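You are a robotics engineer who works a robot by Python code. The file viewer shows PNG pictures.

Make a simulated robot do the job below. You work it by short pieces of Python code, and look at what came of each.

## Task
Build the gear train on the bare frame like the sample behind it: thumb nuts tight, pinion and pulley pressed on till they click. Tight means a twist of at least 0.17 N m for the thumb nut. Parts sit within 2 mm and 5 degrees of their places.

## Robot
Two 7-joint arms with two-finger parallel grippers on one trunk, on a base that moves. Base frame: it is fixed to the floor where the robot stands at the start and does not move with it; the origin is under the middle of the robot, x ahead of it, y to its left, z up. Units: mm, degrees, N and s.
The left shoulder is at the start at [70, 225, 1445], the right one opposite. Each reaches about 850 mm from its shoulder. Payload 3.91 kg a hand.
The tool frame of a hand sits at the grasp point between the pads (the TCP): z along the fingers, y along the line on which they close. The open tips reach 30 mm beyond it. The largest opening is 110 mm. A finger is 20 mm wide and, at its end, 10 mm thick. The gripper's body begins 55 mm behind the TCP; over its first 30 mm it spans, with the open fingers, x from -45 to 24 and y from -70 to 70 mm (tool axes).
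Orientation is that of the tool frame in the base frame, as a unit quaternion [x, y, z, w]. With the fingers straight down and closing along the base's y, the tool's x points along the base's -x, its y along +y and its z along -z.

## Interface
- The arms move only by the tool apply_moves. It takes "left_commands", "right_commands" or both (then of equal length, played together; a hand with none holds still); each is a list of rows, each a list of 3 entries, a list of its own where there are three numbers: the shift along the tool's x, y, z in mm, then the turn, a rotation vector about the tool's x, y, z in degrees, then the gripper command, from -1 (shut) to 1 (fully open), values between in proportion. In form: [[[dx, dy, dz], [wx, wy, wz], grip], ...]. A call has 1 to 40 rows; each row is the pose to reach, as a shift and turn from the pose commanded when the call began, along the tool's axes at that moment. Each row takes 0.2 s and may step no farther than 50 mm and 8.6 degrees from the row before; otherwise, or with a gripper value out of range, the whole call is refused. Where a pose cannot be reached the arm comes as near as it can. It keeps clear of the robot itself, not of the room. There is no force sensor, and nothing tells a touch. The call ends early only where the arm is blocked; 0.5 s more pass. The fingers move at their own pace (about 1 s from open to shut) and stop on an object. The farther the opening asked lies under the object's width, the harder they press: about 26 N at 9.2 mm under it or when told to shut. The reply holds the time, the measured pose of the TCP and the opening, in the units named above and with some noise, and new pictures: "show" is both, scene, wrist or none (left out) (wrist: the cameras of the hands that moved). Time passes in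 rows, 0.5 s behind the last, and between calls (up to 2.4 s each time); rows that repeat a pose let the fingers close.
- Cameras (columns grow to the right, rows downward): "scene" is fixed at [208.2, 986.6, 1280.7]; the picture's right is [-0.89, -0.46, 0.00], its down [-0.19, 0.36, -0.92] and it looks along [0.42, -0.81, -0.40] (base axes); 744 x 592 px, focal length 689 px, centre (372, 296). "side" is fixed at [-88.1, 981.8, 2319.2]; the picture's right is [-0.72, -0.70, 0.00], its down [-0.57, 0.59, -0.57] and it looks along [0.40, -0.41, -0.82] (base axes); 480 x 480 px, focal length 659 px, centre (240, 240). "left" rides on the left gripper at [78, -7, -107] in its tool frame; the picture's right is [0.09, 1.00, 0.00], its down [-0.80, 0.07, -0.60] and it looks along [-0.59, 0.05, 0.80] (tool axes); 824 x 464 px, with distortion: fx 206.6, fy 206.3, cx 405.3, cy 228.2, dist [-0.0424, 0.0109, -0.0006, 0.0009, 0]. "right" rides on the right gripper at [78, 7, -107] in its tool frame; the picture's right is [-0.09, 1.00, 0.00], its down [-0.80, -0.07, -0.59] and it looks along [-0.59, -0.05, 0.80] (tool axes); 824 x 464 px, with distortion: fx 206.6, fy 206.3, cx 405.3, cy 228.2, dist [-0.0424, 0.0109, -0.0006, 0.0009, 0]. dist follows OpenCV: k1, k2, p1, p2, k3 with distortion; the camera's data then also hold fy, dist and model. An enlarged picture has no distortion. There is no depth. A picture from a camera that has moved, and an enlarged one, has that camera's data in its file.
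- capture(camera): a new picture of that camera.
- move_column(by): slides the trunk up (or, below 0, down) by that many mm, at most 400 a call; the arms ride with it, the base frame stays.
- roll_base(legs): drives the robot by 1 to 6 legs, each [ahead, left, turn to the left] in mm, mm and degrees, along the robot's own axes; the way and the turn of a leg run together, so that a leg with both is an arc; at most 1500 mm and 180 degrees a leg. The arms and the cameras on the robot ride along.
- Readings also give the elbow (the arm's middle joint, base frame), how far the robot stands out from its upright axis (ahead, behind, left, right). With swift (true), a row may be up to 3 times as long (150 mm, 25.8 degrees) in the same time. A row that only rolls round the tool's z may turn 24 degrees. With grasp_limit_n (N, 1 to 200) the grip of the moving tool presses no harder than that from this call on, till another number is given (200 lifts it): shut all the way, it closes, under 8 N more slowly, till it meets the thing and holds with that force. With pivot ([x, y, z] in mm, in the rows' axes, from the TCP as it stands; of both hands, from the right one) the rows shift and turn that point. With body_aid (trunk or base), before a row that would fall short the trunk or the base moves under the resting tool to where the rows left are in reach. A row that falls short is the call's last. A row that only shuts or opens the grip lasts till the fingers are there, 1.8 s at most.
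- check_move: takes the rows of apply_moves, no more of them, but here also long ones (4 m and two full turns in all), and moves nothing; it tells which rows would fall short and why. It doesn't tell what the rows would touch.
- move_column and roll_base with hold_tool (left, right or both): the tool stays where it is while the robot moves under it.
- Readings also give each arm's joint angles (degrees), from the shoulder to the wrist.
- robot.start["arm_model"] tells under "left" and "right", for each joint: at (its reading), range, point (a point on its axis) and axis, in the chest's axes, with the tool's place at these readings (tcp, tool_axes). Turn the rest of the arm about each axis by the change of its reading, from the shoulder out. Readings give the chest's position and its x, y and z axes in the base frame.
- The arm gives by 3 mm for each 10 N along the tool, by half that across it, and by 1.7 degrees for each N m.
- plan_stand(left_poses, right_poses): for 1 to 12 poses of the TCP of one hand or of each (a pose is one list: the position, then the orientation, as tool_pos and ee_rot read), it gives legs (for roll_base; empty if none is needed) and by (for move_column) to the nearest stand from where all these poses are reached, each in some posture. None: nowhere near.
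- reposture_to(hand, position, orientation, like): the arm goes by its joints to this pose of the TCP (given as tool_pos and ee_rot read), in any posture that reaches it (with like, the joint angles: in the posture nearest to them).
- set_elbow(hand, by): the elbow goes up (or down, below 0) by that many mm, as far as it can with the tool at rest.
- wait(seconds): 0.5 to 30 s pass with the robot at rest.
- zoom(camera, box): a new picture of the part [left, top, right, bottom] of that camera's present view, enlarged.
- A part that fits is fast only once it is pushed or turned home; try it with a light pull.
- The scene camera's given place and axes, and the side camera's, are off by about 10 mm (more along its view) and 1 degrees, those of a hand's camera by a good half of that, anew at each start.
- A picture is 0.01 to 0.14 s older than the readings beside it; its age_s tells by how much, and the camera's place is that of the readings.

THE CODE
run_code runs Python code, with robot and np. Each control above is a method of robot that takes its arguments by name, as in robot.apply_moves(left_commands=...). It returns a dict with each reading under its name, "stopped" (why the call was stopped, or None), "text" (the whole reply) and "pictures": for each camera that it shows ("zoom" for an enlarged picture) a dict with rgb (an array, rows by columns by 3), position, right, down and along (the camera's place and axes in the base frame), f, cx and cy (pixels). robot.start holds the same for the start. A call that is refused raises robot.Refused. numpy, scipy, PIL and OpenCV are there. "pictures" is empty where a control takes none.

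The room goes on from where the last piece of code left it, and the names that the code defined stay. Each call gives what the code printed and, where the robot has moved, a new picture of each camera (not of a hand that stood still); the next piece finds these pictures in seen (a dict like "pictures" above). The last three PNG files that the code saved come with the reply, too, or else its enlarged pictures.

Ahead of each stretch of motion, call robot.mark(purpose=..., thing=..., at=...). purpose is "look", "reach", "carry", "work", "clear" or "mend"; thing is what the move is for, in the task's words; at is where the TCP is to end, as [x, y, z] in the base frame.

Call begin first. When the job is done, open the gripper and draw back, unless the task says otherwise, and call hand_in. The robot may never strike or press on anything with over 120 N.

Request:
begin()

```text
The code runs in /workdir/runs/start0.
t: 0.0
left_tool_pos: [362.3, 497.8, 1185.7]
left_ee_rot: [-0.001, 1.0, -0.001, -0.001]
left_gripper_width: 110.1
left_joint angles: [5.2, 106.8, -17.9, 106.9, -73.1, 12.4, 105.4]
left_elbow: [81.0, 512.6, 1526.9]
right_tool_pos: [371.0, 52.8, 1090.8]
right_ee_rot: [0.0, 1.0, 0.0, -0.001]
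right_gripper_width: 109.8
right_joint angles: [7.7, -5.7, -43.3, 104.8, 2.8, -114.2, 41.0]
right_elbow: [122.6, -178.9, 1149.8]
trunk travel left (down, up): [-940.0, 0.0]
robot x, y, heading: [4.1, -2.5, 0.1]
stands out: [425.0, 265.0, 585.0, 283.0]
chest position: [4.2, 4.0, 1444.0]
chest axes: [[1.0, 0.0, -0.0027], [0.0, 1.0, -0.0025], [0.0027, 0.0025, 1.0]]
at 0 s; pictures: scene, right, left, side
```

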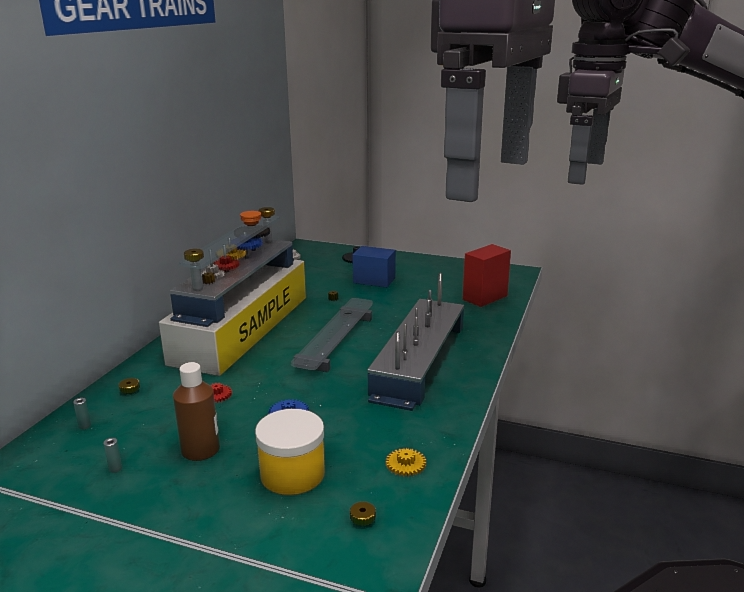

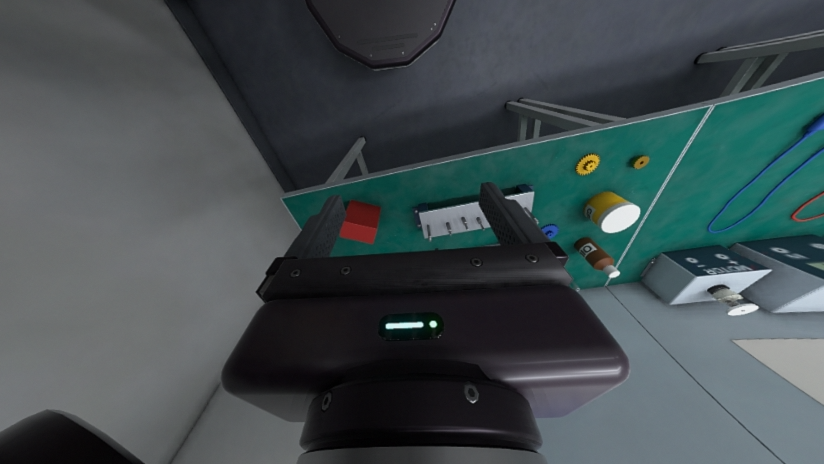

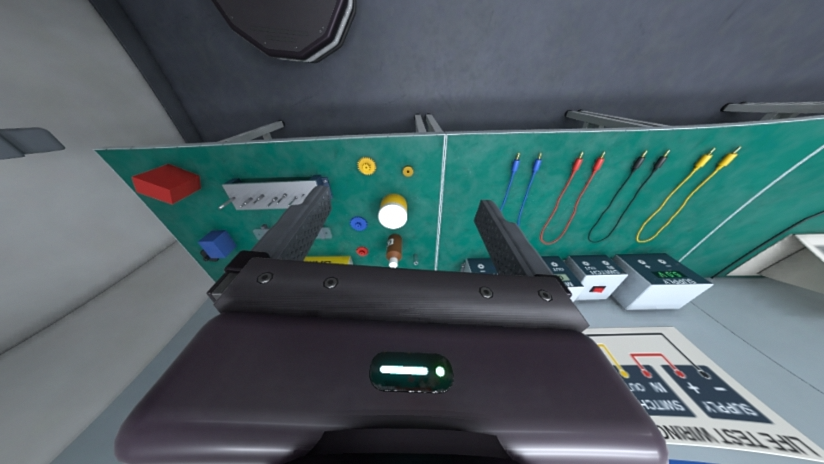

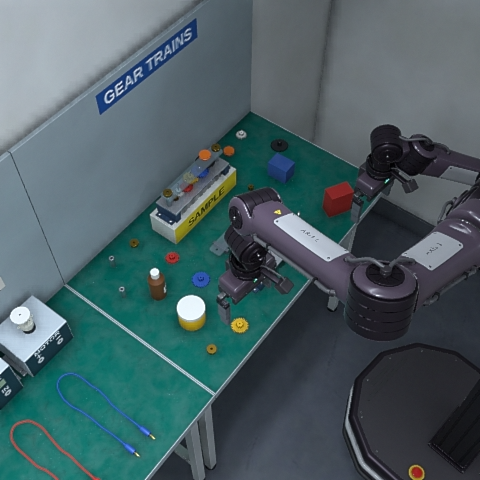

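```python
import numpy as np, cv2
from PIL import Image
print(robot.start.keys())
print(robot.start['arm_model'])
for k,v in robot.start['pictures'].items():
    print(k,{a:b for a,b in v.items() if a!='rgb'})
def save(p,name):
    Image.fromarray(np.asarray(p['rgb']).astype(np.uint8)).save(name)
z1=robot.zoom(camera='scene',box=[160,195,310,345])['pictures']['zoom']; save(z1,'z1.png')
print({a:b for a,b in z1.items() if a!='rgb'}, z1['rgb'].shape)
z2=robot.zoom(camera='scene',box=[340,265,490,415])['pictures']['zoom']; save(z2,'z2.png')
z3=robot.zoom(camera='side',box=[140,120,300,280])['pictures']['zoom']; save(z3,'z3.png')
```

```text
dict_keys(['stopped', 'text', 't', 'left_tool_pos', 'left_ee_rot', 'left_gripper_width', 'left_joint angles', 'left_elbow', 'right_tool_pos', 'right_ee_rot', 'right_gripper_width', 'right_joint angles', 'right_elbow', 'trunk travel left (down, up)', 'robot x, y, heading', 'stands out', 'chest position', 'chest axes', 'pictures', 'arm_model'])
{'left': {'at': [5.17, 106.83, -17.92, 106.88, -73.12, 12.36, 105.41], 'range': [[-66.0, 170.0], [-23.0, 147.0], [-147.0, 147.0], [2.0, 144.0], [-84.0, 84.0], [-115.0, 115.0], [-172.0, 172.0]], 'point': [[66.2, 151.4, 0.7], [66.2, 221.4, 0.9], [63.7, 307.5, 27.1], [77.6, 510.1, 84.0], [350.8, 474.2, 8.5], [355.3, 490.0, -64.7], [355.6, 490.2, -119.7]], 'axis': [[0.0, -1.0, -0.0025], [0.9957, -0.0002, 0.0927], [0.0269, -0.9565, -0.2907], [-0.222, 0.2778, -0.9346], [-0.2573, -0.9413, -0.2186], [-0.9644, 0.2644, -0.0031], [-0.0042, -0.0037, 1.0]], 'slides': [False, False, False, False, False, False, False], 'tcp': [356.1, 490.7, -254.7], 'tool_axes': [[-1.0, -0.0013, -0.0042], [-0.0013, 1.0, 0.0037], [0.0042, 0.0037, -1.0]]}, 'right': {'at': [7.73, -5.72, -43.26, 104.75, 2.83, -114.19, 40.96], 'range':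 [[-66.0, 170.0], [-23.0, 147.0], [-147.0, 147.0], [2.0, 144.0], [-84.0, 84.0], [-115.0, 115.0], [-172.0, 172.0]], 'point': [[66.2, -158.6, 0.0], [66.2, -228.6, -0.2], [78.4, -219.4, -88.9], [121.3, -184.3, -292.4], [313.9, 1.5, -192.5], [365.5, 46.3, -161.3], [365.7, 46.5, -216.3]], 'axis': [[0.0, -1.0, -0.0025], [-0.9906, 0.0003, -0.1371], [0.1364, 0.1022, -0.9854], [0.6888, -0.7247, 0.0202], [0.3133, 0.2723, -0.9098], [0.6556, -0.7551, -0.0003], [0.0042, 0.0041, -1.0]], 'slides': [False, False, False, False, False, False, False], 'tcp': [366.3, 47.0, -351.3], 'tool_axes': [[-1.0, -0.0001, -0.0042], [-0.0001, 1.0, 0.0041], [0.0042, 0.0041, -1.0]]}}
scene {'position': array([ 208.2,  986.6, 1280.7]), 'right': array([-0.8862, -0.4633,  0.    ]), 'down': array([-0.186 ,  0.3558, -0.9159]), 'along': array([ 0.4243, -0.8117, -0.4014]), 'f': 688.6, 'cx': 372.0, 'cy': 296.0, 'age_s': 0.033}
right {'position': array([ 295.6,   59.2, 1198.7]), 'right': array([ 8.820e-02,  9.961e-01, -8.000e-04]), 'down': array([ 0.8024, -0.0706,  0.5926]), 'along': array([ 0.5902, -0.053 , -0.8055]), 'f': 206.6, 'cx': 405.3, 'cy': 228.2, 'fy': 206.3, 'dist': array([-0.0424,  0.0109, -0.0006,  0.0009,  0.    ]), 'model': 'radial', 'age_s': 0.022}
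left {'position': array([ 285.7,  489.6, 1293.2]), 'right': array([-8.97e-02,  9.96e-01, -8.00e-04]), 'down': array([0.8016, 0.0726, 0.5934]), 'along': array([ 0.591 ,  0.0526, -0.8049]), 'f': 206.6, 'cx': 405.3, 'cy': 228.2, 'fy': 206.3, 'dist': array([-0.0424,  0.0109, -0.0006,  0.0009,  0.    ]), 'model': 'radial', 'age_s': 0.036}
side {'position': array([ -88.1,  981.8, 2319.2]), 'right': array([-0.7163, -0.6977,  0.    ]), 'down': array([-0.5728,  0.5881, -0.571 ]), 'along': array([ 0.3984, -0.409 , -0.821 ]), 'f': 659.4, 'cx': 240.0, 'cy': 240.0, 'age_s': 0.088}
{'position': array([ 208.2,  986.6, 1280.7]), 'right': array([-0.8862, -0.4633,  0.    ]), 'down': array([-0.186 ,  0.3558, -0.9159]), 'along': array([ 0.4243, -0.8117, -0.4014]), 'f': 2717.9, 'cx': 912.7, 'cy': 398.6, 'age_s': 0.033} (592, 744, 3)
at 0 s; pictures: z1.png, z2.png, z3.png
```

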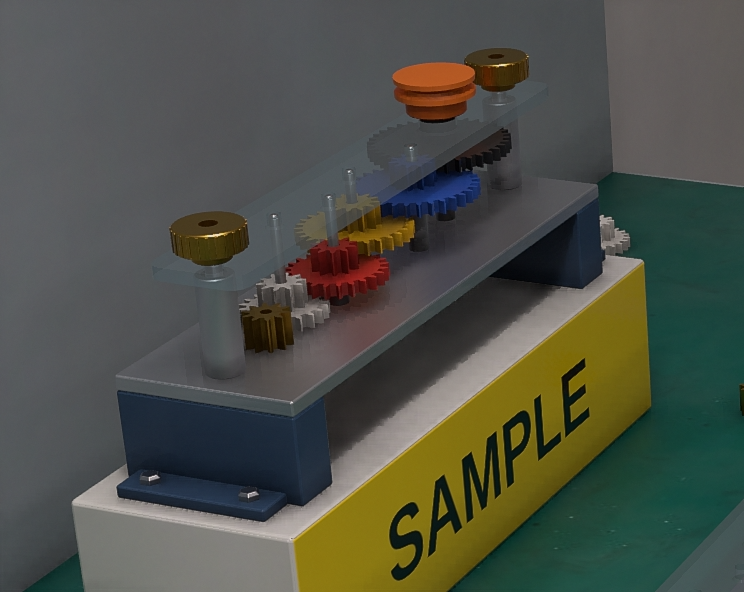

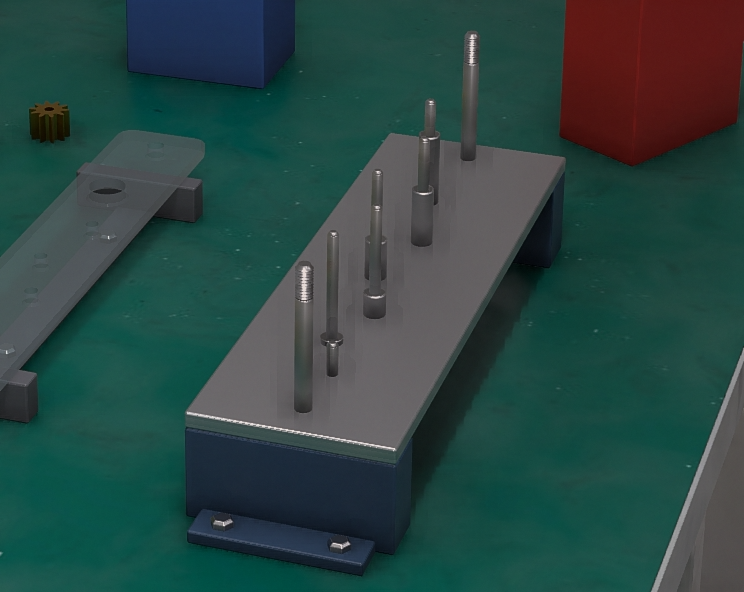

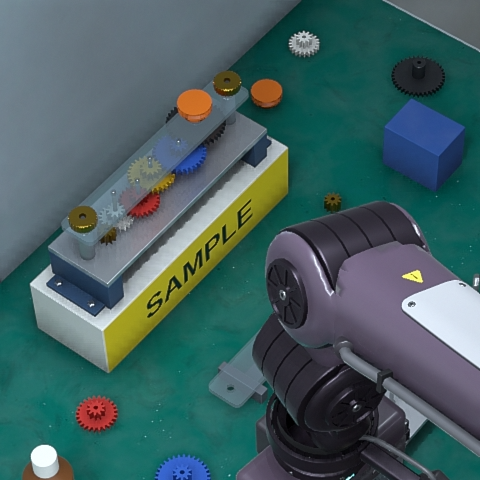

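```python
Z={}
def zoom(cam,box,name):
    p=robot.zoom(camera=cam,box=box)['pictures']['zoom']; save(p,name+'.png'); Z[name]=p; return p
Z['z1']=z1;Z['z2']=z2;Z['z3']=z3
zoom('scene',[170,235,260,305],'s_a')
zoom('scene',[210,200,300,270],'s_b')
zoom('scene',[365,305,455,385],'f_a')
```

```text
at 0 s; pictures: s_a.png, s_b.png, f_a.png
```

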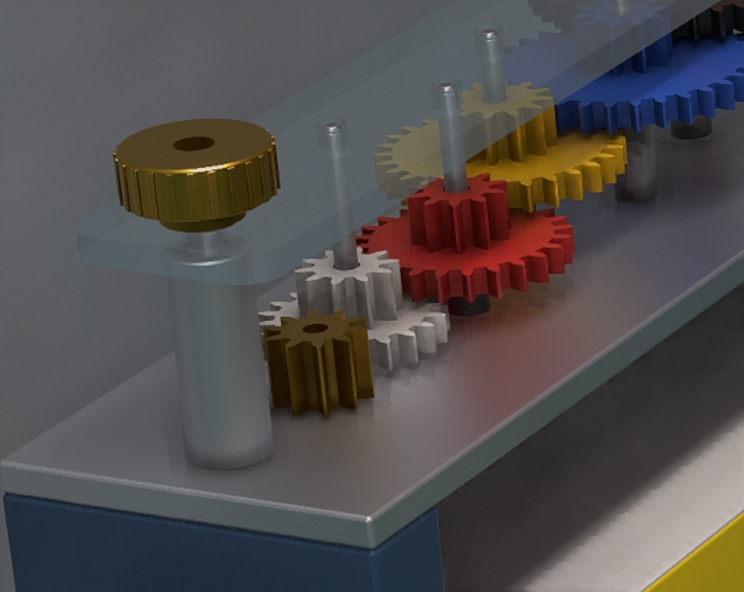

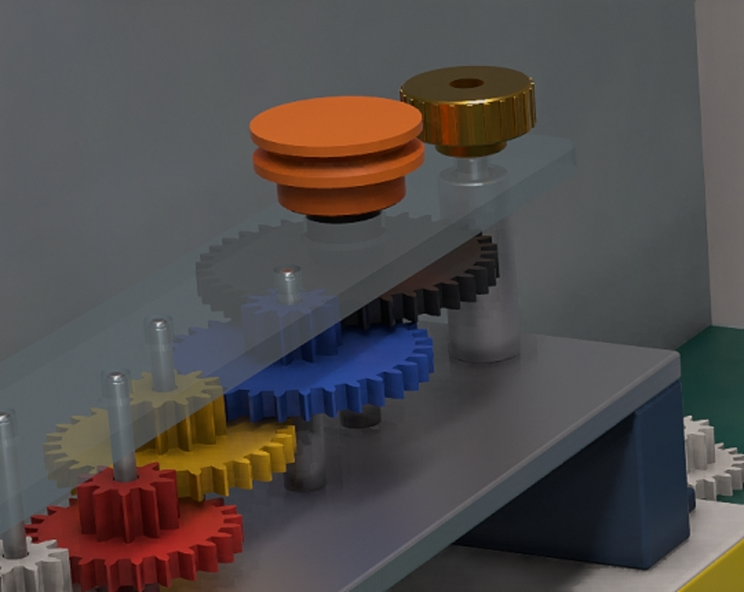

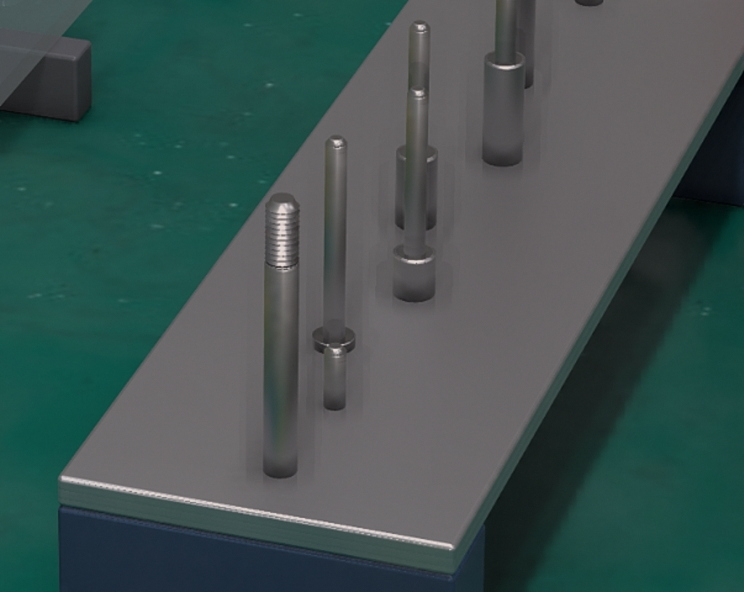

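```python
zoom('scene',[280,280,390,380],'cov')
zoom('scene',[55,355,245,485],'p_a')
zoom('scene',[250,385,450,545],'p_b')
```

```text
at 0 s; pictures: cov.png, p_a.png, p_b.png
```

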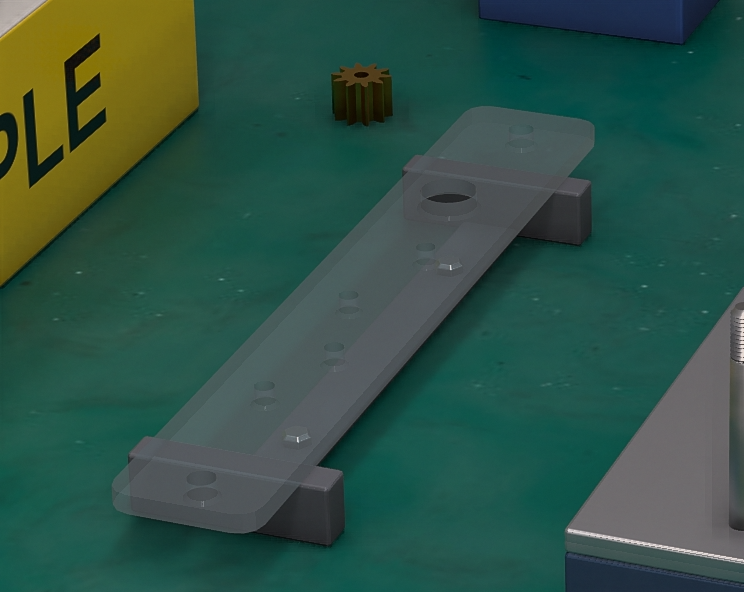

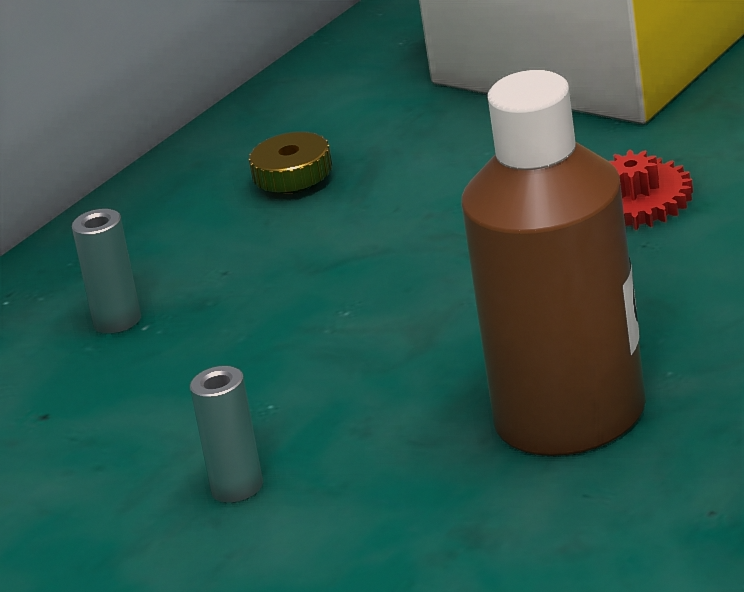

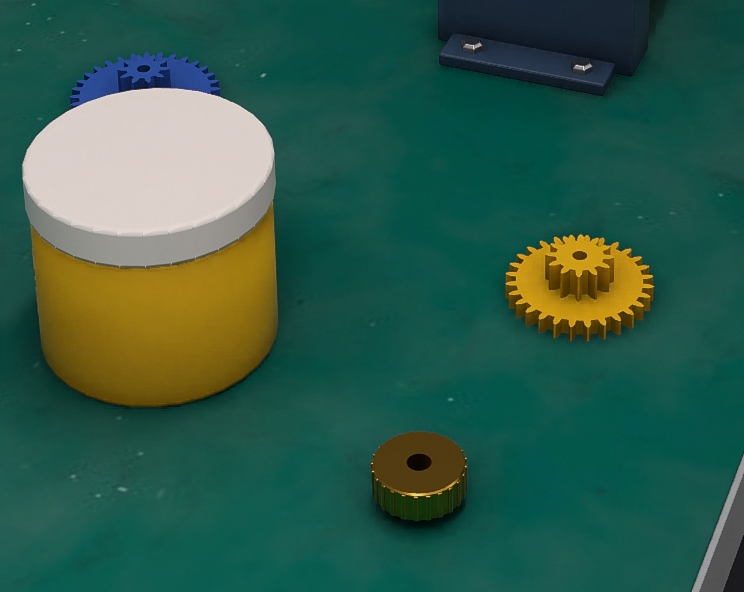

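```python
zoom('side',[210,115,300,205],'sd_a')
zoom('side',[95,225,255,365],'sd_b')
zoom('side',[150,140,240,230],'sd_c')
```

```text
at 0 s; pictures: sd_a.png, sd_b.png, sd_c.png
```

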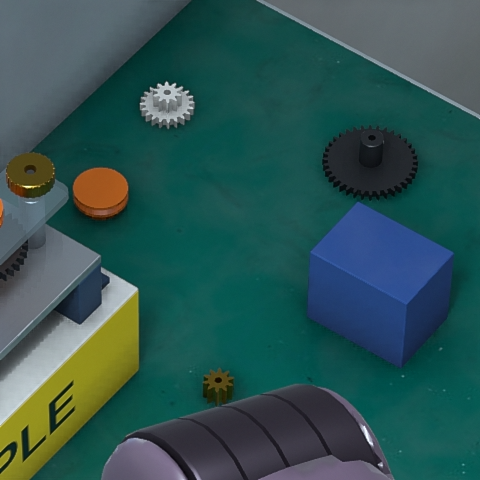

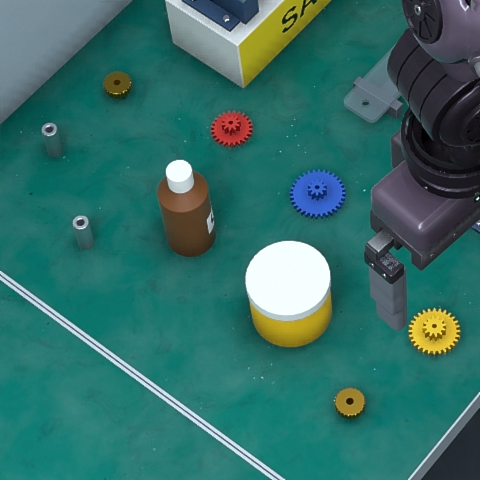

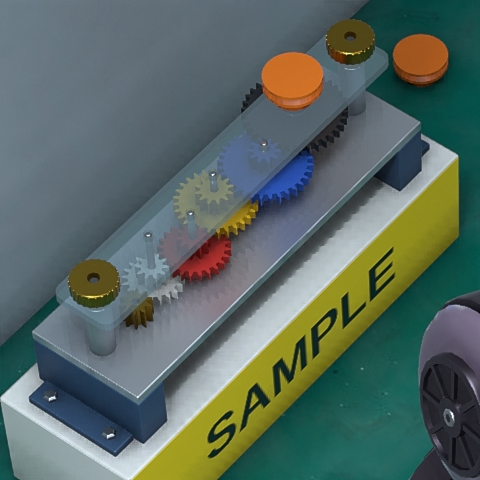

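```python
zoom('right',[405,165,545,265],'r_a')
zoom('right',[520,135,680,295],'r_b')
zoom('left',[200,150,340,270],'l_a')
for k in ['r_a','r_b','l_a']: print(k,{a:b for a,b in Z[k].items() if a!='rgb'},Z[k]['rgb'].shape)
```

```text
r_a {'position': array([ 295.6,   59.2, 1198.7]), 'right': array([ 8.820e-02,  9.961e-01, -8.000e-04]), 'down': array([ 0.8024, -0.0706,  0.5926]), 'along': array([ 0.5902, -0.053 , -0.8055]), 'f': 931.4, 'cx': 92.0, 'cy': 290.4, 'age_s': 0.022} (460, 824, 3)
r_b {'position': array([ 295.6,   59.2, 1198.7]), 'right': array([ 8.820e-02,  9.961e-01, -8.000e-04]), 'down': array([ 0.8024, -0.0706,  0.5926]), 'along': array([ 0.5902, -0.053 , -0.8055]), 'f': 570.3, 'cx': -142.2, 'cy': 266.9, 'age_s': 0.022} (460, 824, 3)
l_a {'position': array([ 285.7,  489.6, 1293.2]), 'right': array([-8.97e-02,  9.96e-01, -8.00e-04]), 'down': array([0.8016, 0.0726, 0.5934]), 'along': array([ 0.591 ,  0.0526, -0.8049]), 'f': 761.9, 'cx': 926.6, 'cy': 299.2, 'age_s': 0.036} (460, 824, 3)
at 0 s; pictures: r_a.png, r_b.png, l_a.png
```

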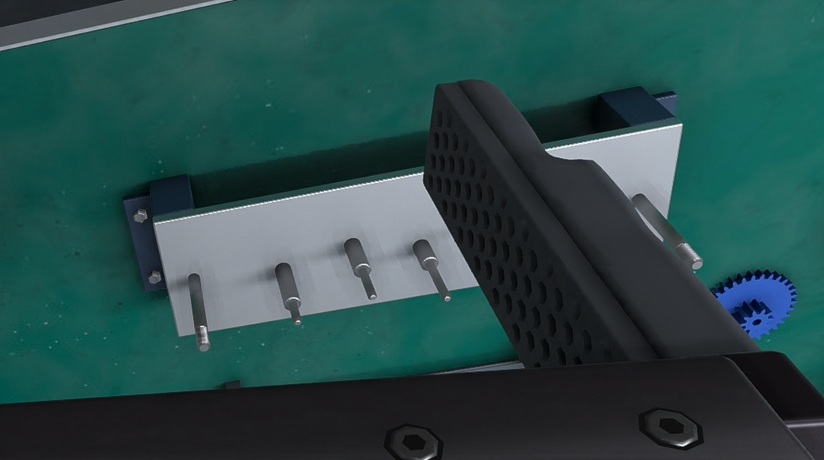

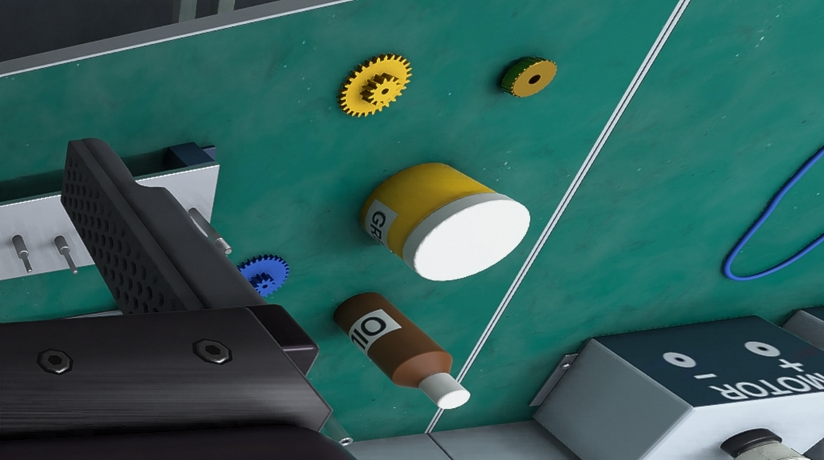

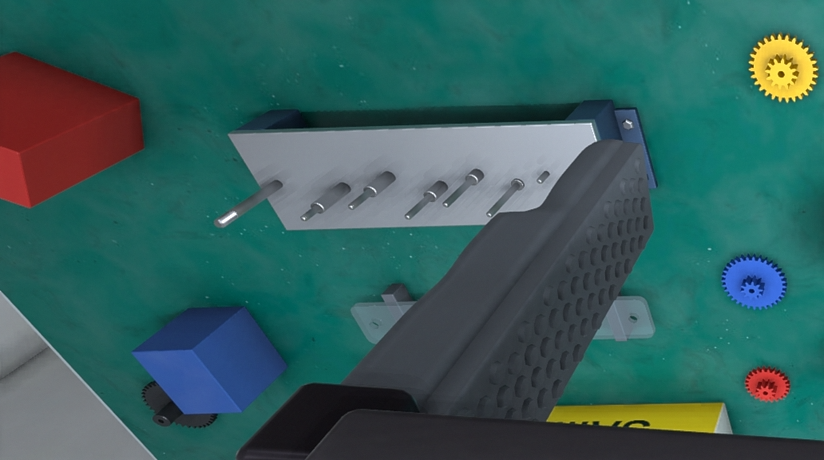

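```python
zoom('left',[320,145,450,280],'l_b')
zoom('left',[100,140,260,280],'l_c')
zoom('scene',[270,225,410,315],'p_c')
for k in ['l_b','l_c','p_c']: print(k,{a:b for a,b in Z[k].items() if a!='rgb'},Z[k]['rgb'].shape)
```

```text
l_b {'position': array([ 285.7,  489.6, 1293.2]), 'right': array([-8.97e-02,  9.96e-01, -8.00e-04]), 'down': array([0.8016, 0.0726, 0.5934]), 'along': array([ 0.591 ,  0.0526, -0.8049]), 'f': 693.9, 'cx': 481.6, 'cy': 283.5, 'age_s': 0.036} (460, 824, 3)
l_c {'position': array([ 285.7,  489.6, 1293.2]), 'right': array([-8.97e-02,  9.96e-01, -8.00e-04]), 'down': array([0.8016, 0.0726, 0.5934]), 'along': array([ 0.591 ,  0.0526, -0.8049]), 'f': 649.2, 'cx': 1146.6, 'cy': 288.6, 'age_s': 0.036} (460, 824, 3)
p_c {'position': array([ 208.2,  986.6, 1280.7]), 'right': array([-0.8862, -0.4633,  0.    ]), 'down': array([-0.186 ,  0.3558, -0.9159]), 'along': array([ 0.4243, -0.8117, -0.4014]), 'f': 3659.7, 'cx': 542.1, 'cy': 434.2, 'age_s': 0.033} (592, 744, 3)
at 0 s; pictures: l_b.png, l_c.png, p_c.png
```

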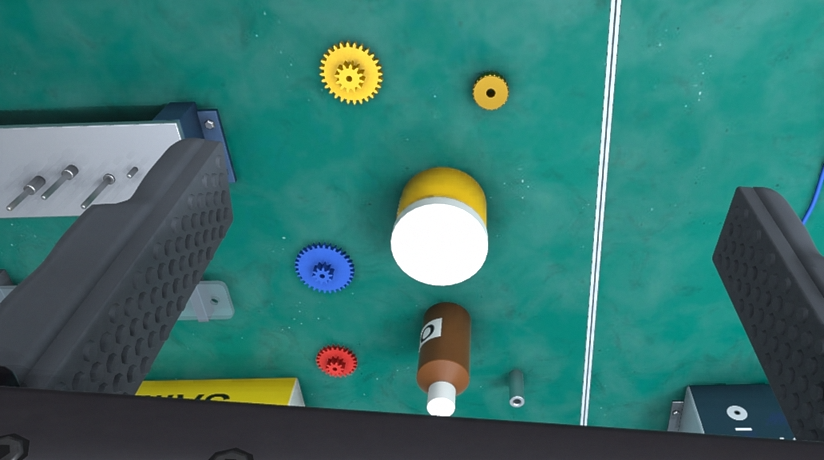

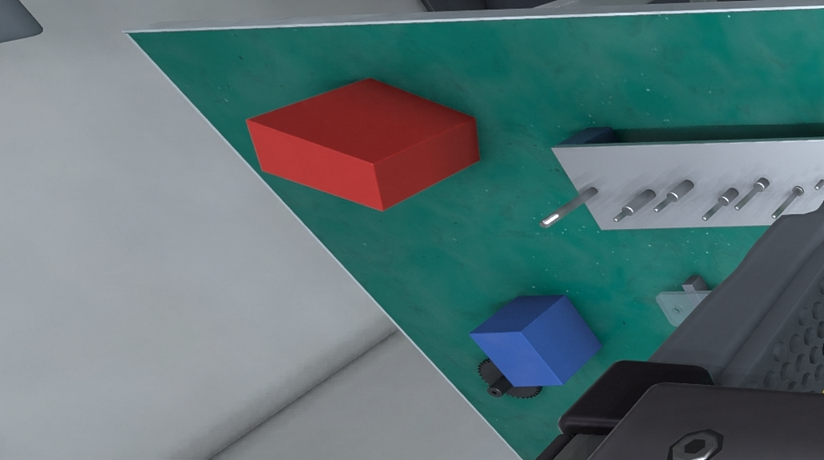

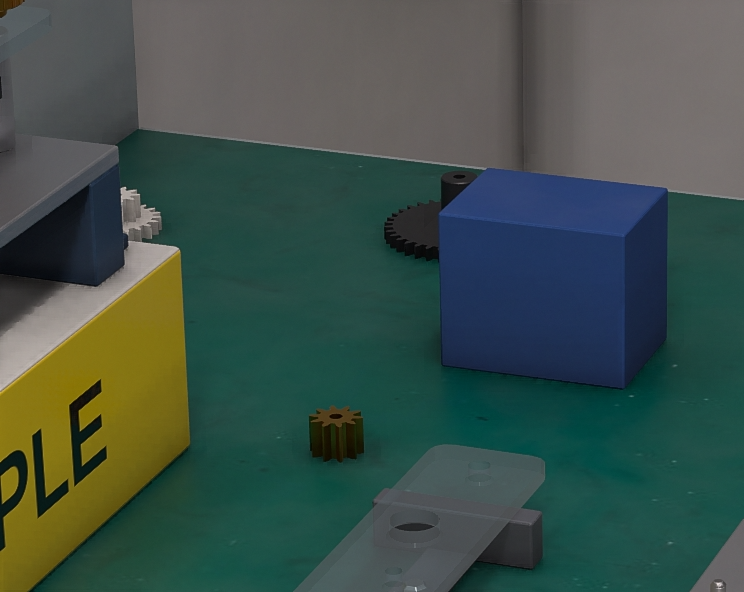

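```python
from scipy.spatial.transform import Rotation as Rot
from scipy.optimize import least_squares
def camR(p): return np.array([p['right'],p['down'],p['along']],float)
def ray(p,u,v):
    d=camR(p).T@np.array([(u-p['cx'])/p['f'],(v-p['cy'])/p['f'],1.]); return np.array(p['position'],float),d/np.linalg.norm(d)
def proj(p,X):
    c=camR(p)@(np.array(X,float)-p['position']); return np.array([p['cx']+p['f']*c[0]/c[2],p['cy']+p['f']*c[1]/c[2]])
def tri(obs):
    A=np.zeros((3,3));b=np.zeros(3);rs=[]
    for n,u,v in obs:
        o,d=ray(Z[n],u,v);M=np.eye(3)-np.outer(d,d);A+=M;b+=M@o;rs.append((o,M))
    X=np.linalg.solve(A,b);return X,[round(np.linalg.norm(M@(X-o)),1) for o,M in rs]
def onz(p,u,v,z):
    o,d=ray(p,u,v);return o+d*(z-o[2])/d[2]
OBS={
'postR_top':[('z2',471,33),('r_a',205,347),('l_a',219,223)],
'postL_top':[('z2',304,263),('r_a',698,265)],
'k_top':[('z2',431,101),('r_a',298,322),('l_a',303,219)],
'b_top':[('z2',424,138),('r_a',373,297),('l_a',351,208)],
'y_top':[('z2',378,171),('r_a',447,298),('l_a',408,217)],
'r_top':[('z2',376,206),('l_a',446,205)],
'w_top':[('z2',333.5,232),('l_a',490,215)],
'm_top':[('z2',332.5,343),('l_a',540,181)],
'c_nearL':[('z2',397,449),('r_a',682,124),('l_a',594,123)],
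'c_nearR':[('z2',565,158),('r_a',154,222),('l_a',229,133)],
'c_farR':[('z2',391,134),('r_a',179,336),('l_a',287,230)],
'yel_top':[('p_b',580,255),('sd_b',434,326),('l_b',349,78),('r_b',385,91)],
'nut1_top':[('p_b',419,462),('sd_b',350,401),('l_b',491,93),('r_b',535,78)],
'blue_top':[('p_b',143,68),('sd_b',317,188),('l_b',322,274),('r_a',757,321)],
'red_top':[('p_a',630,163),('sd_b',231,123),('l_b',334,367)],
'sp1_top':[('p_a',217,381),('sd_b',81,222),('l_b',517,401),('r_b',347,441)],
'sp2_top':[('p_a',97,221),('sd_b',49,129)],
'nut2_top':[('p_a',289,150),('sd_b',117,82)],
'pin_top':[('p_c',336,416),('sd_a',218,380)],
'blk_top':[('p_c',459,177),('sd_a',372,137),('l_a',162,421)],
}
for k,o in OBS.items():
    X,r=tri(o);print(k,X.round(1),r)
```

```text
postR_top [560.   84.3 893.3] [np.float64(4.4), np.float64(5.1), np.float64(1.5)]
postL_top [535.3 285.2 890. ] [np.float64(3.8), np.float64(3.8)]
k_top [559.2 126.  881.7] [np.float64(3.5), np.float64(5.1), np.float64(1.9)]
b_top [548.5 157.7 881.2] [np.float64(3.3), np.float64(5.1), np.float64(1.8)]
y_top [552.4 189.8 880.4] [np.float64(3.2), np.float64(5.0), np.float64(1.8)]
r_top [543.8 215.2 881.3] [np.float64(0.7), np.float64(0.7)]
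w_top [548.2 240.6 881.6] [np.float64(0.4), np.float64(0.4)]
m_top [538.3 261.1 851.8] [np.float64(0.4), np.float64(0.4)]
c_nearL [499.  295.3 837.5] [np.float64(2.4), np.float64(3.8), np.float64(2.3)]
c_nearR [526.3  67.  841.6] [np.float64(3.6), np.float64(4.0), np.float64(0.6)]
c_farR [596.3  75.7 840.9] [np.float64(3.6), np.float64(5.4), np.float64(2.2)]
yel_top [465.4 412.3 809.7] [np.float64(3.9), np.float64(5.2), np.float64(3.1), np.float64(3.2)]
nut1_top [466.8 512.5 808.1] [np.float64(3.5), np.float64(3.7), np.float64(3.9), np.float64(4.0)]
blue_top [637.5 386.9 810.2] [np.float64(4.4), np.float64(5.2), np.float64(4.6), np.float64(4.9)]
red_top [743.  396.  814.6] [np.float64(2.2), np.float64(5.4), np.float64(5.0)]
sp1_top [792.7 545.8 808.1] [np.float64(11.0), np.float64(31.4), np.float64(25.1), np.float64(52.8)]
sp2_top [837.1 528.3 839.4] [np.float64(1.1), np.float64(1.1)]
nut2_top [846.7 444.9 817.3] [np.float64(1.6), np.float64(1.6)]
pin_top [753.   77.2 822.2] [np.float64(3.5), np.float64(3.5)]
blk_top [ 808.9 -110.4  834.1] [np.float64(5.9), np.float64(4.2), np.float64(3.9)]
at 0 s; pictures: none, as the robot has not moved
```

```python
import pickle
def zoom6(cam,u,v,name,k=6):
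    W,H={'scene':(744,592),'side':(480,480),'left':(824,464),'right':(824,464)}[cam]
    w,h=W/k,H/k
    l=min(max(u-w/2,0),W-w);t=min(max(v-h/2,0),H-h)
    return zoom(cam,[int(round(l)),int(round(t)),int(round(l+w)),int(round(t+h))],name)
p=zoom6('scene',415,360,'f1');print(p['f'],p['cx'],p['cy'])
p=zoom6('scene',425,305,'f2');print(p['f'],p['cx'],p['cy'])
p=zoom('left',[215,172,315,222],'l_f');print(p['f'],p['cx'],p['cy'])
```

```text
4131.9 114.0 -88.0
4131.9 54.0 242.0
1608.6 1533.2 480.0
at 0 s; pictures: f1.png, f2.png, l_f.png
```

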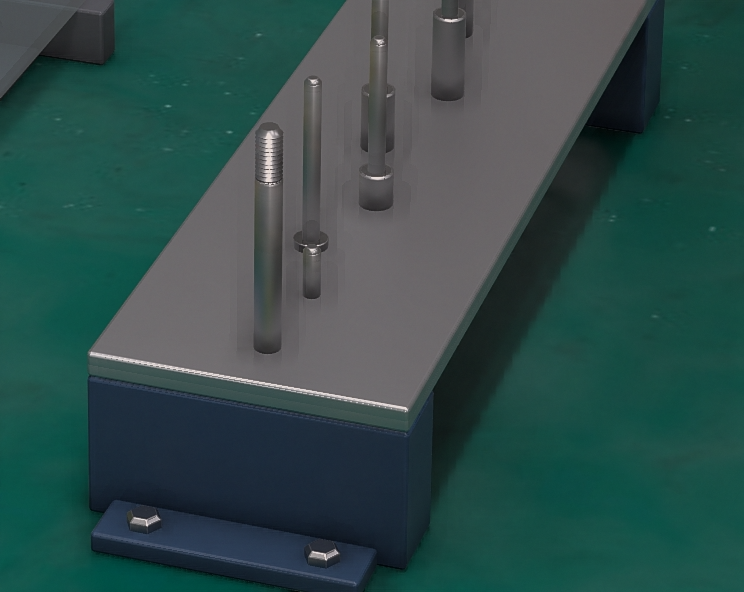

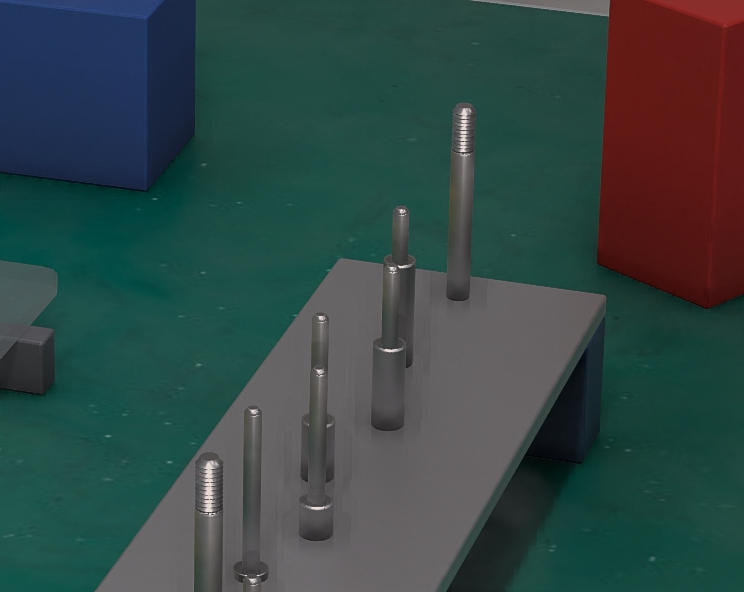

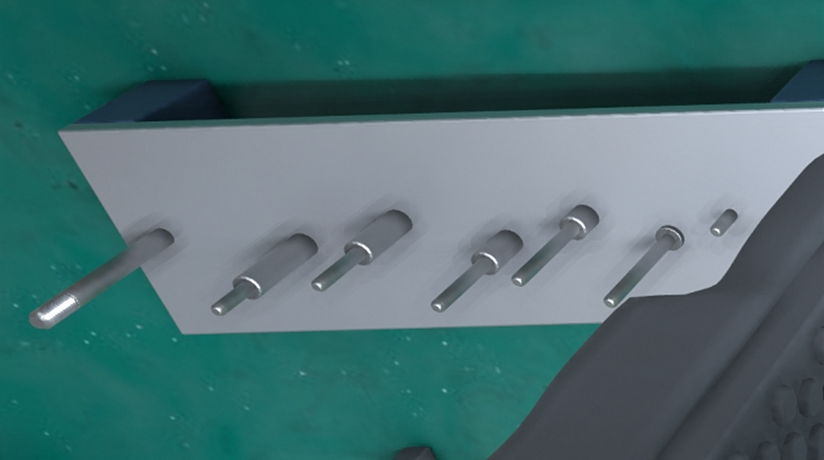

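```python
p=zoom('scene',[420,110,620,215],'sc_f');print(p['f'],p['cx'],p['cy'])
p=zoom('left',[250,165,560,295],'l_fing');print(p['f'],p['cx'],p['cy'])
p=zoom('right',[270,160,580,290],'r_fing');print(p['f'],p['cx'],p['cy'])
```

```text
2561.8 -178.6 792.6
535.4 413.7 224.7
535.6 358.7 238.1
at 0 s; pictures: sc_f.png, l_fing.png, r_fing.png
```

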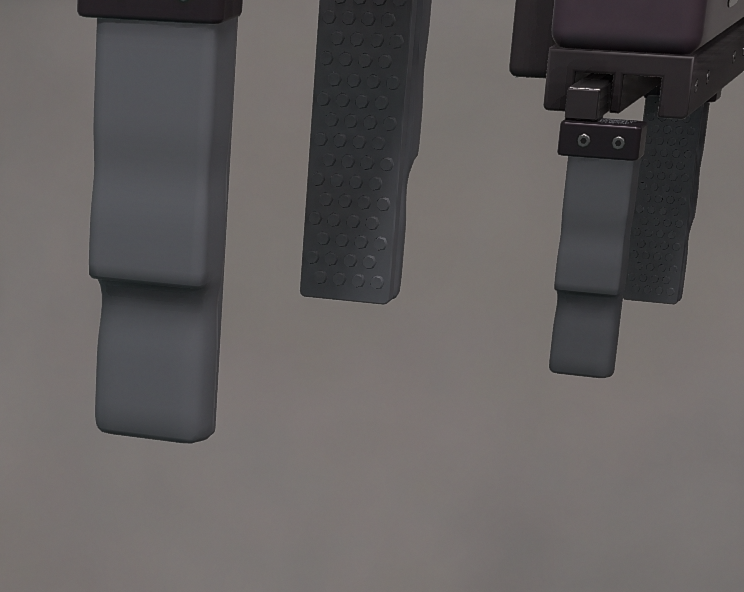

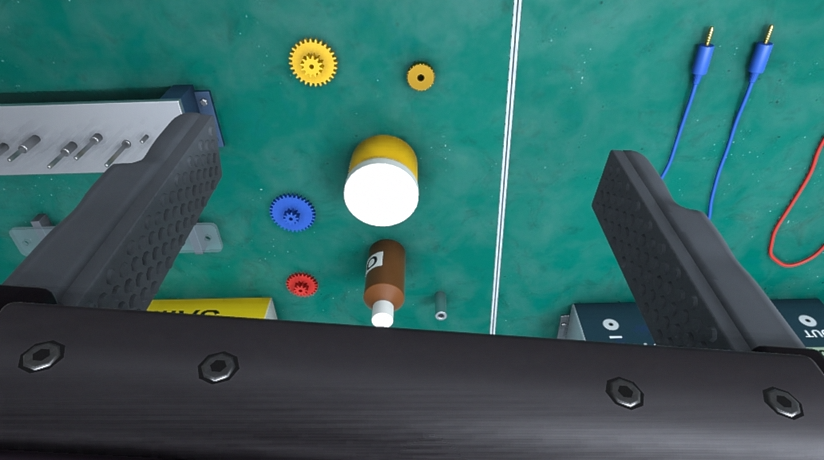

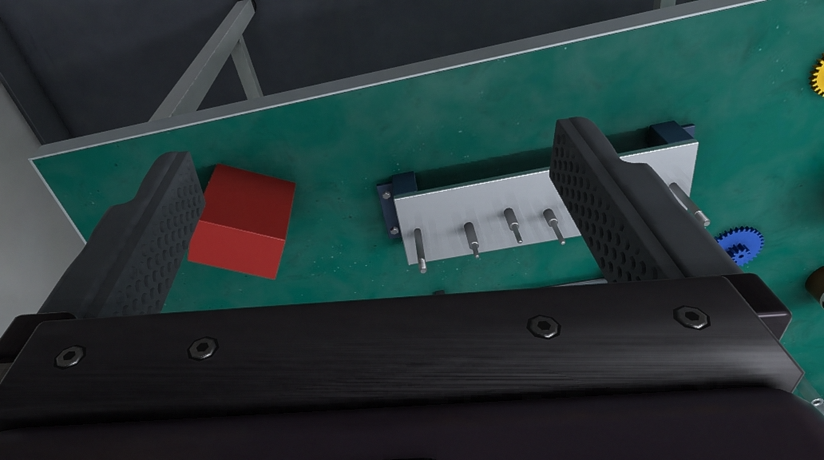

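```python
def tool_pose(r,h):
    return np.array(r[h+'_tool_pos'],float),Rot.from_quat(r[h+'_ee_rot']).as_matrix()
R0=robot.start
def show(items,name,cols=2):
    ims=[np.asarray(Z[i]['rgb']).astype(np.uint8) if isinstance(i,str) else i for i in items]
    H=max(i.shape[0] for i in ims);W=max(i.shape[1] for i in ims)
    rows=(len(ims)+cols-1)//cols
    out=np.zeros((H*rows,W*cols,3),np.uint8)
    for j,i in enumerate(ims): out[(j//cols)*H:(j//cols)*H+i.shape[0],(j%cols)*W:(j%cols)*W+i.shape[1]]=i
    Image.fromarray(out).save(name)
def crop(n,u,v,r=40,s=5,marks=(),gain=1.0,ry=None):
    im=np.asarray(Z[n]['rgb']).astype(np.uint8)
    ry=ry or r
    u0=int(round(u))-r;v0=int(round(v))-ry
    M=np.array([[s,0,-u0*s+(s-1)/2],[0,s,-v0*s+(s-1)/2]],float)
    o=cv2.warpAffine(im,M,(2*r*s,2*ry*s),flags=cv2.INTER_CUBIC)
    o=np.clip(255*(o/255.)**(1/gain),0,255).astype(np.uint8)
    # ticks in continuous coords (pixel i spans i..i+1)
    for x in range((u0//10+1)*10,u0+2*r,10):
        cv2.line(o,((x-u0)*s,0),((x-u0)*s,6),(255,255,0),1)
        if x%20==0 or s>=5: cv2.putText(o,str(x),((x-u0)*s-12,18),0,0.35,(255,255,0),1)
    for y in range((v0//10+1)*10,v0+2*ry,10):
        cv2.line(o,(0,(y-v0)*s),(6,(y-v0)*s),(255,255,0),1)
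        if y%20==0 or s>=5: cv2.putText(o,str(y),(8,(y-v0)*s+4),0,0.35,(255,255,0),1)
    for m in marks:
        c=(int(round((m[0]-u0)*s)),int(round((m[1]-v0)*s)))
        cv2.drawMarker(o,c,(255,0,255),cv2.MARKER_CROSS,9,1)
    return o
ims=[]
for h in ['left','right']:
    P,R=tool_pose(R0,h)
    for sgn in (-1,1):
        uv=proj(R0['pictures'][h],P+R@np.array([0,sgn*55,30]))
        n=f'tip_{h}{sgn}'
        p=zoom6(h,uv[0],uv[1],n)
        mk=[proj(p,P+R@np.array([x,sgn*y,30])) for x in (-10,10) for y in (55,65)]
        print(n,np.round(mk,1).tolist())
        c=np.mean(mk,0)
        ims.append(crop(n,c[0],c[1],130,2,mk,1.5))
show(ims,'o.png')
```

```text
tip_left-1 [[429.8, 301.9], [352.9, 296.2], [411.1, 161.7], [327.9, 155.1]]
tip_left1 [[383.0, 296.2], [454.5, 301.4], [428.2, 165.4], [504.9, 171.6]]
tip_right-1 [[442.6, 293.9], [371.2, 299.3], [398.4, 162.5], [321.6, 168.7]]
tip_right1 [[395.9, 300.2], [472.3, 294.5], [415.5, 160.3], [498.0, 153.6]]
at 0 s; pictures: tip_right-1.png, tip_right1.png, o.png
```

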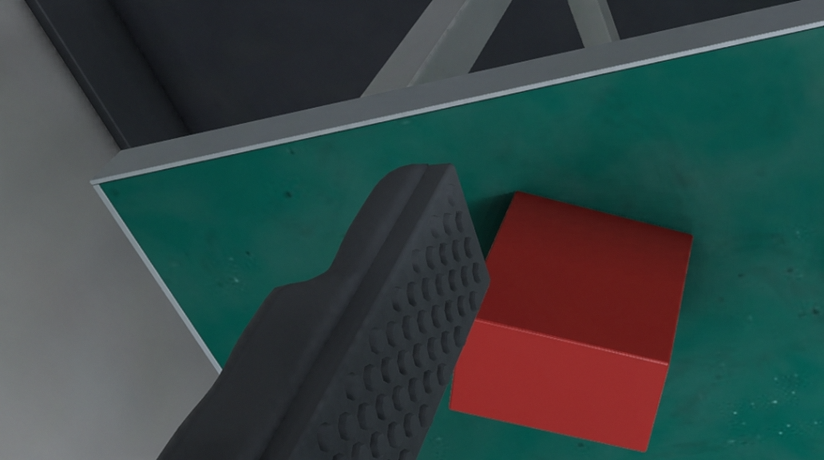

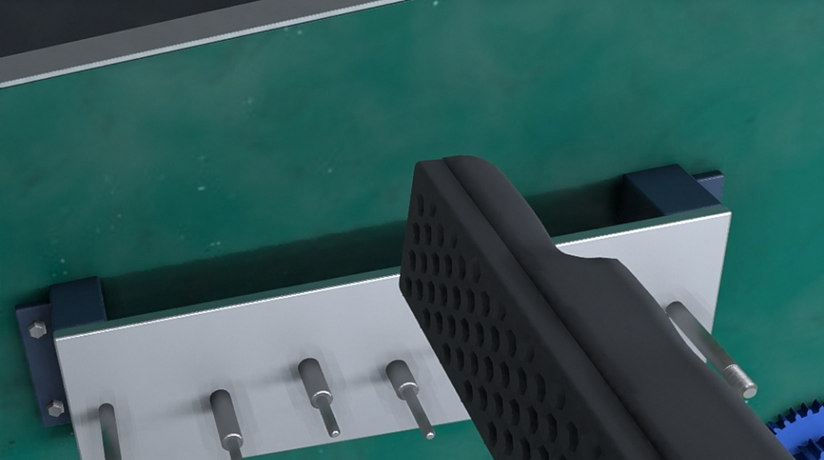

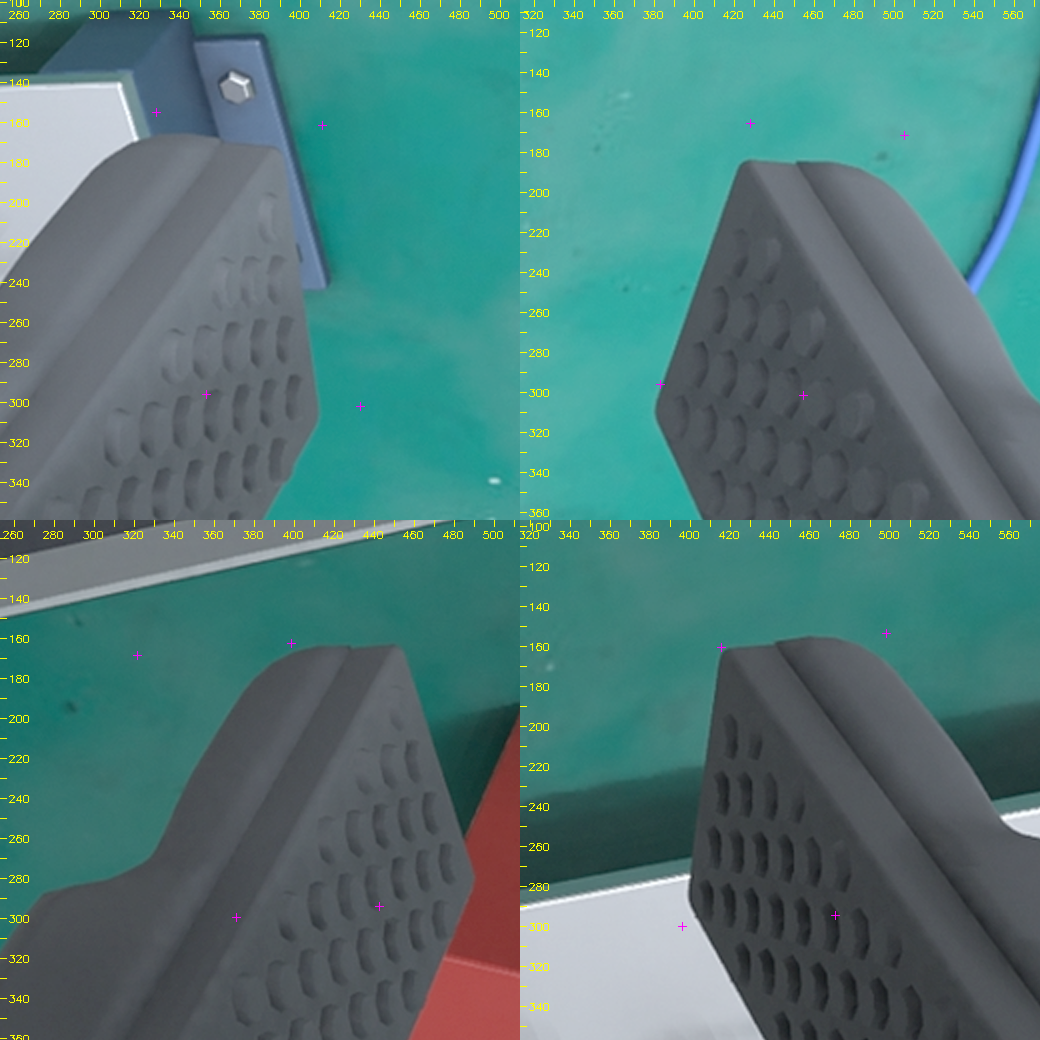

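```python
MOUNT={}
for h in ['left','right']:
    P,R=tool_pose(R0,h);p=R0['pictures'][h]
    Rc=camR(p).T;U,_,Vt=np.linalg.svd(Rc);Rc=U@Vt
    MOUNT[h]=(R.T@(p['position']-P),R.T@Rc);print(h,MOUNT[h][0].round(2),MOUNT[h][1].T.round(4))
print(R0['text'])
for i in range(3):
    r=robot.capture(camera='left');print(r.keys(),r['pictures']['left']['position'],r.get('left_tool_pos'),r['text'][:300])
```

```text
left [  76.83   -8.26 -107.33] [[ 0.0877  0.9961 -0.001 ]
 [-0.8006  0.0698 -0.5951]
 [-0.5928  0.053   0.8036]]
right [  75.62    6.4  -107.75] [[-8.820e-02  9.961e-01  7.000e-04]
 [-8.012e-01 -7.060e-02 -5.942e-01]
 [-5.918e-01 -5.300e-02  8.043e-01]]
t: 0.0
left_tool_pos: [362.3, 497.8, 1185.7]
left_ee_rot: [-0.001, 1.0, -0.001, -0.001]
left_gripper_width: 110.1
left_joint angles: [5.2, 106.8, -17.9, 106.9, -73.1, 12.4, 105.4]
left_elbow: [81.0, 512.6, 1526.9]
right_tool_pos: [371.0, 52.8, 1090.8]
right_ee_rot: [0.0, 1.0, 0.0, -0.001]
right_gripper_width: 109.8
right_joint angles: [7.7, -5.7, -43.3, 104.8, 2.8, -114.2, 41.0]
right_elbow: [122.6, -178.9, 1149.8]
trunk travel left (down, up): [-940.0, 0.0]
robot x, y, heading: [4.1, -2.5, 0.1]
stands out: [425.0, 265.0, 585.0, 283.0]
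chest position: [4.2, 4.0, 1444.0]
chest axes: [[1.0, 0.0, -0.0027], [0.0, 1.0, -0.0025], [0.0027, 0.0025, 1.0]]
dict_keys(['stopped', 'text', 'taken', 'pictures']) [ 285.7  489.6 1293.2] None taken
dict_keys(['stopped', 'text', 'taken', 'pictures']) [ 285.7  489.6 1293.2] None taken
dict_keys(['stopped', 'text', 'taken', 'pictures']) [ 285.7  489.6 1293.2] None taken
at 0 s; pictures: none, as the robot has not moved
```

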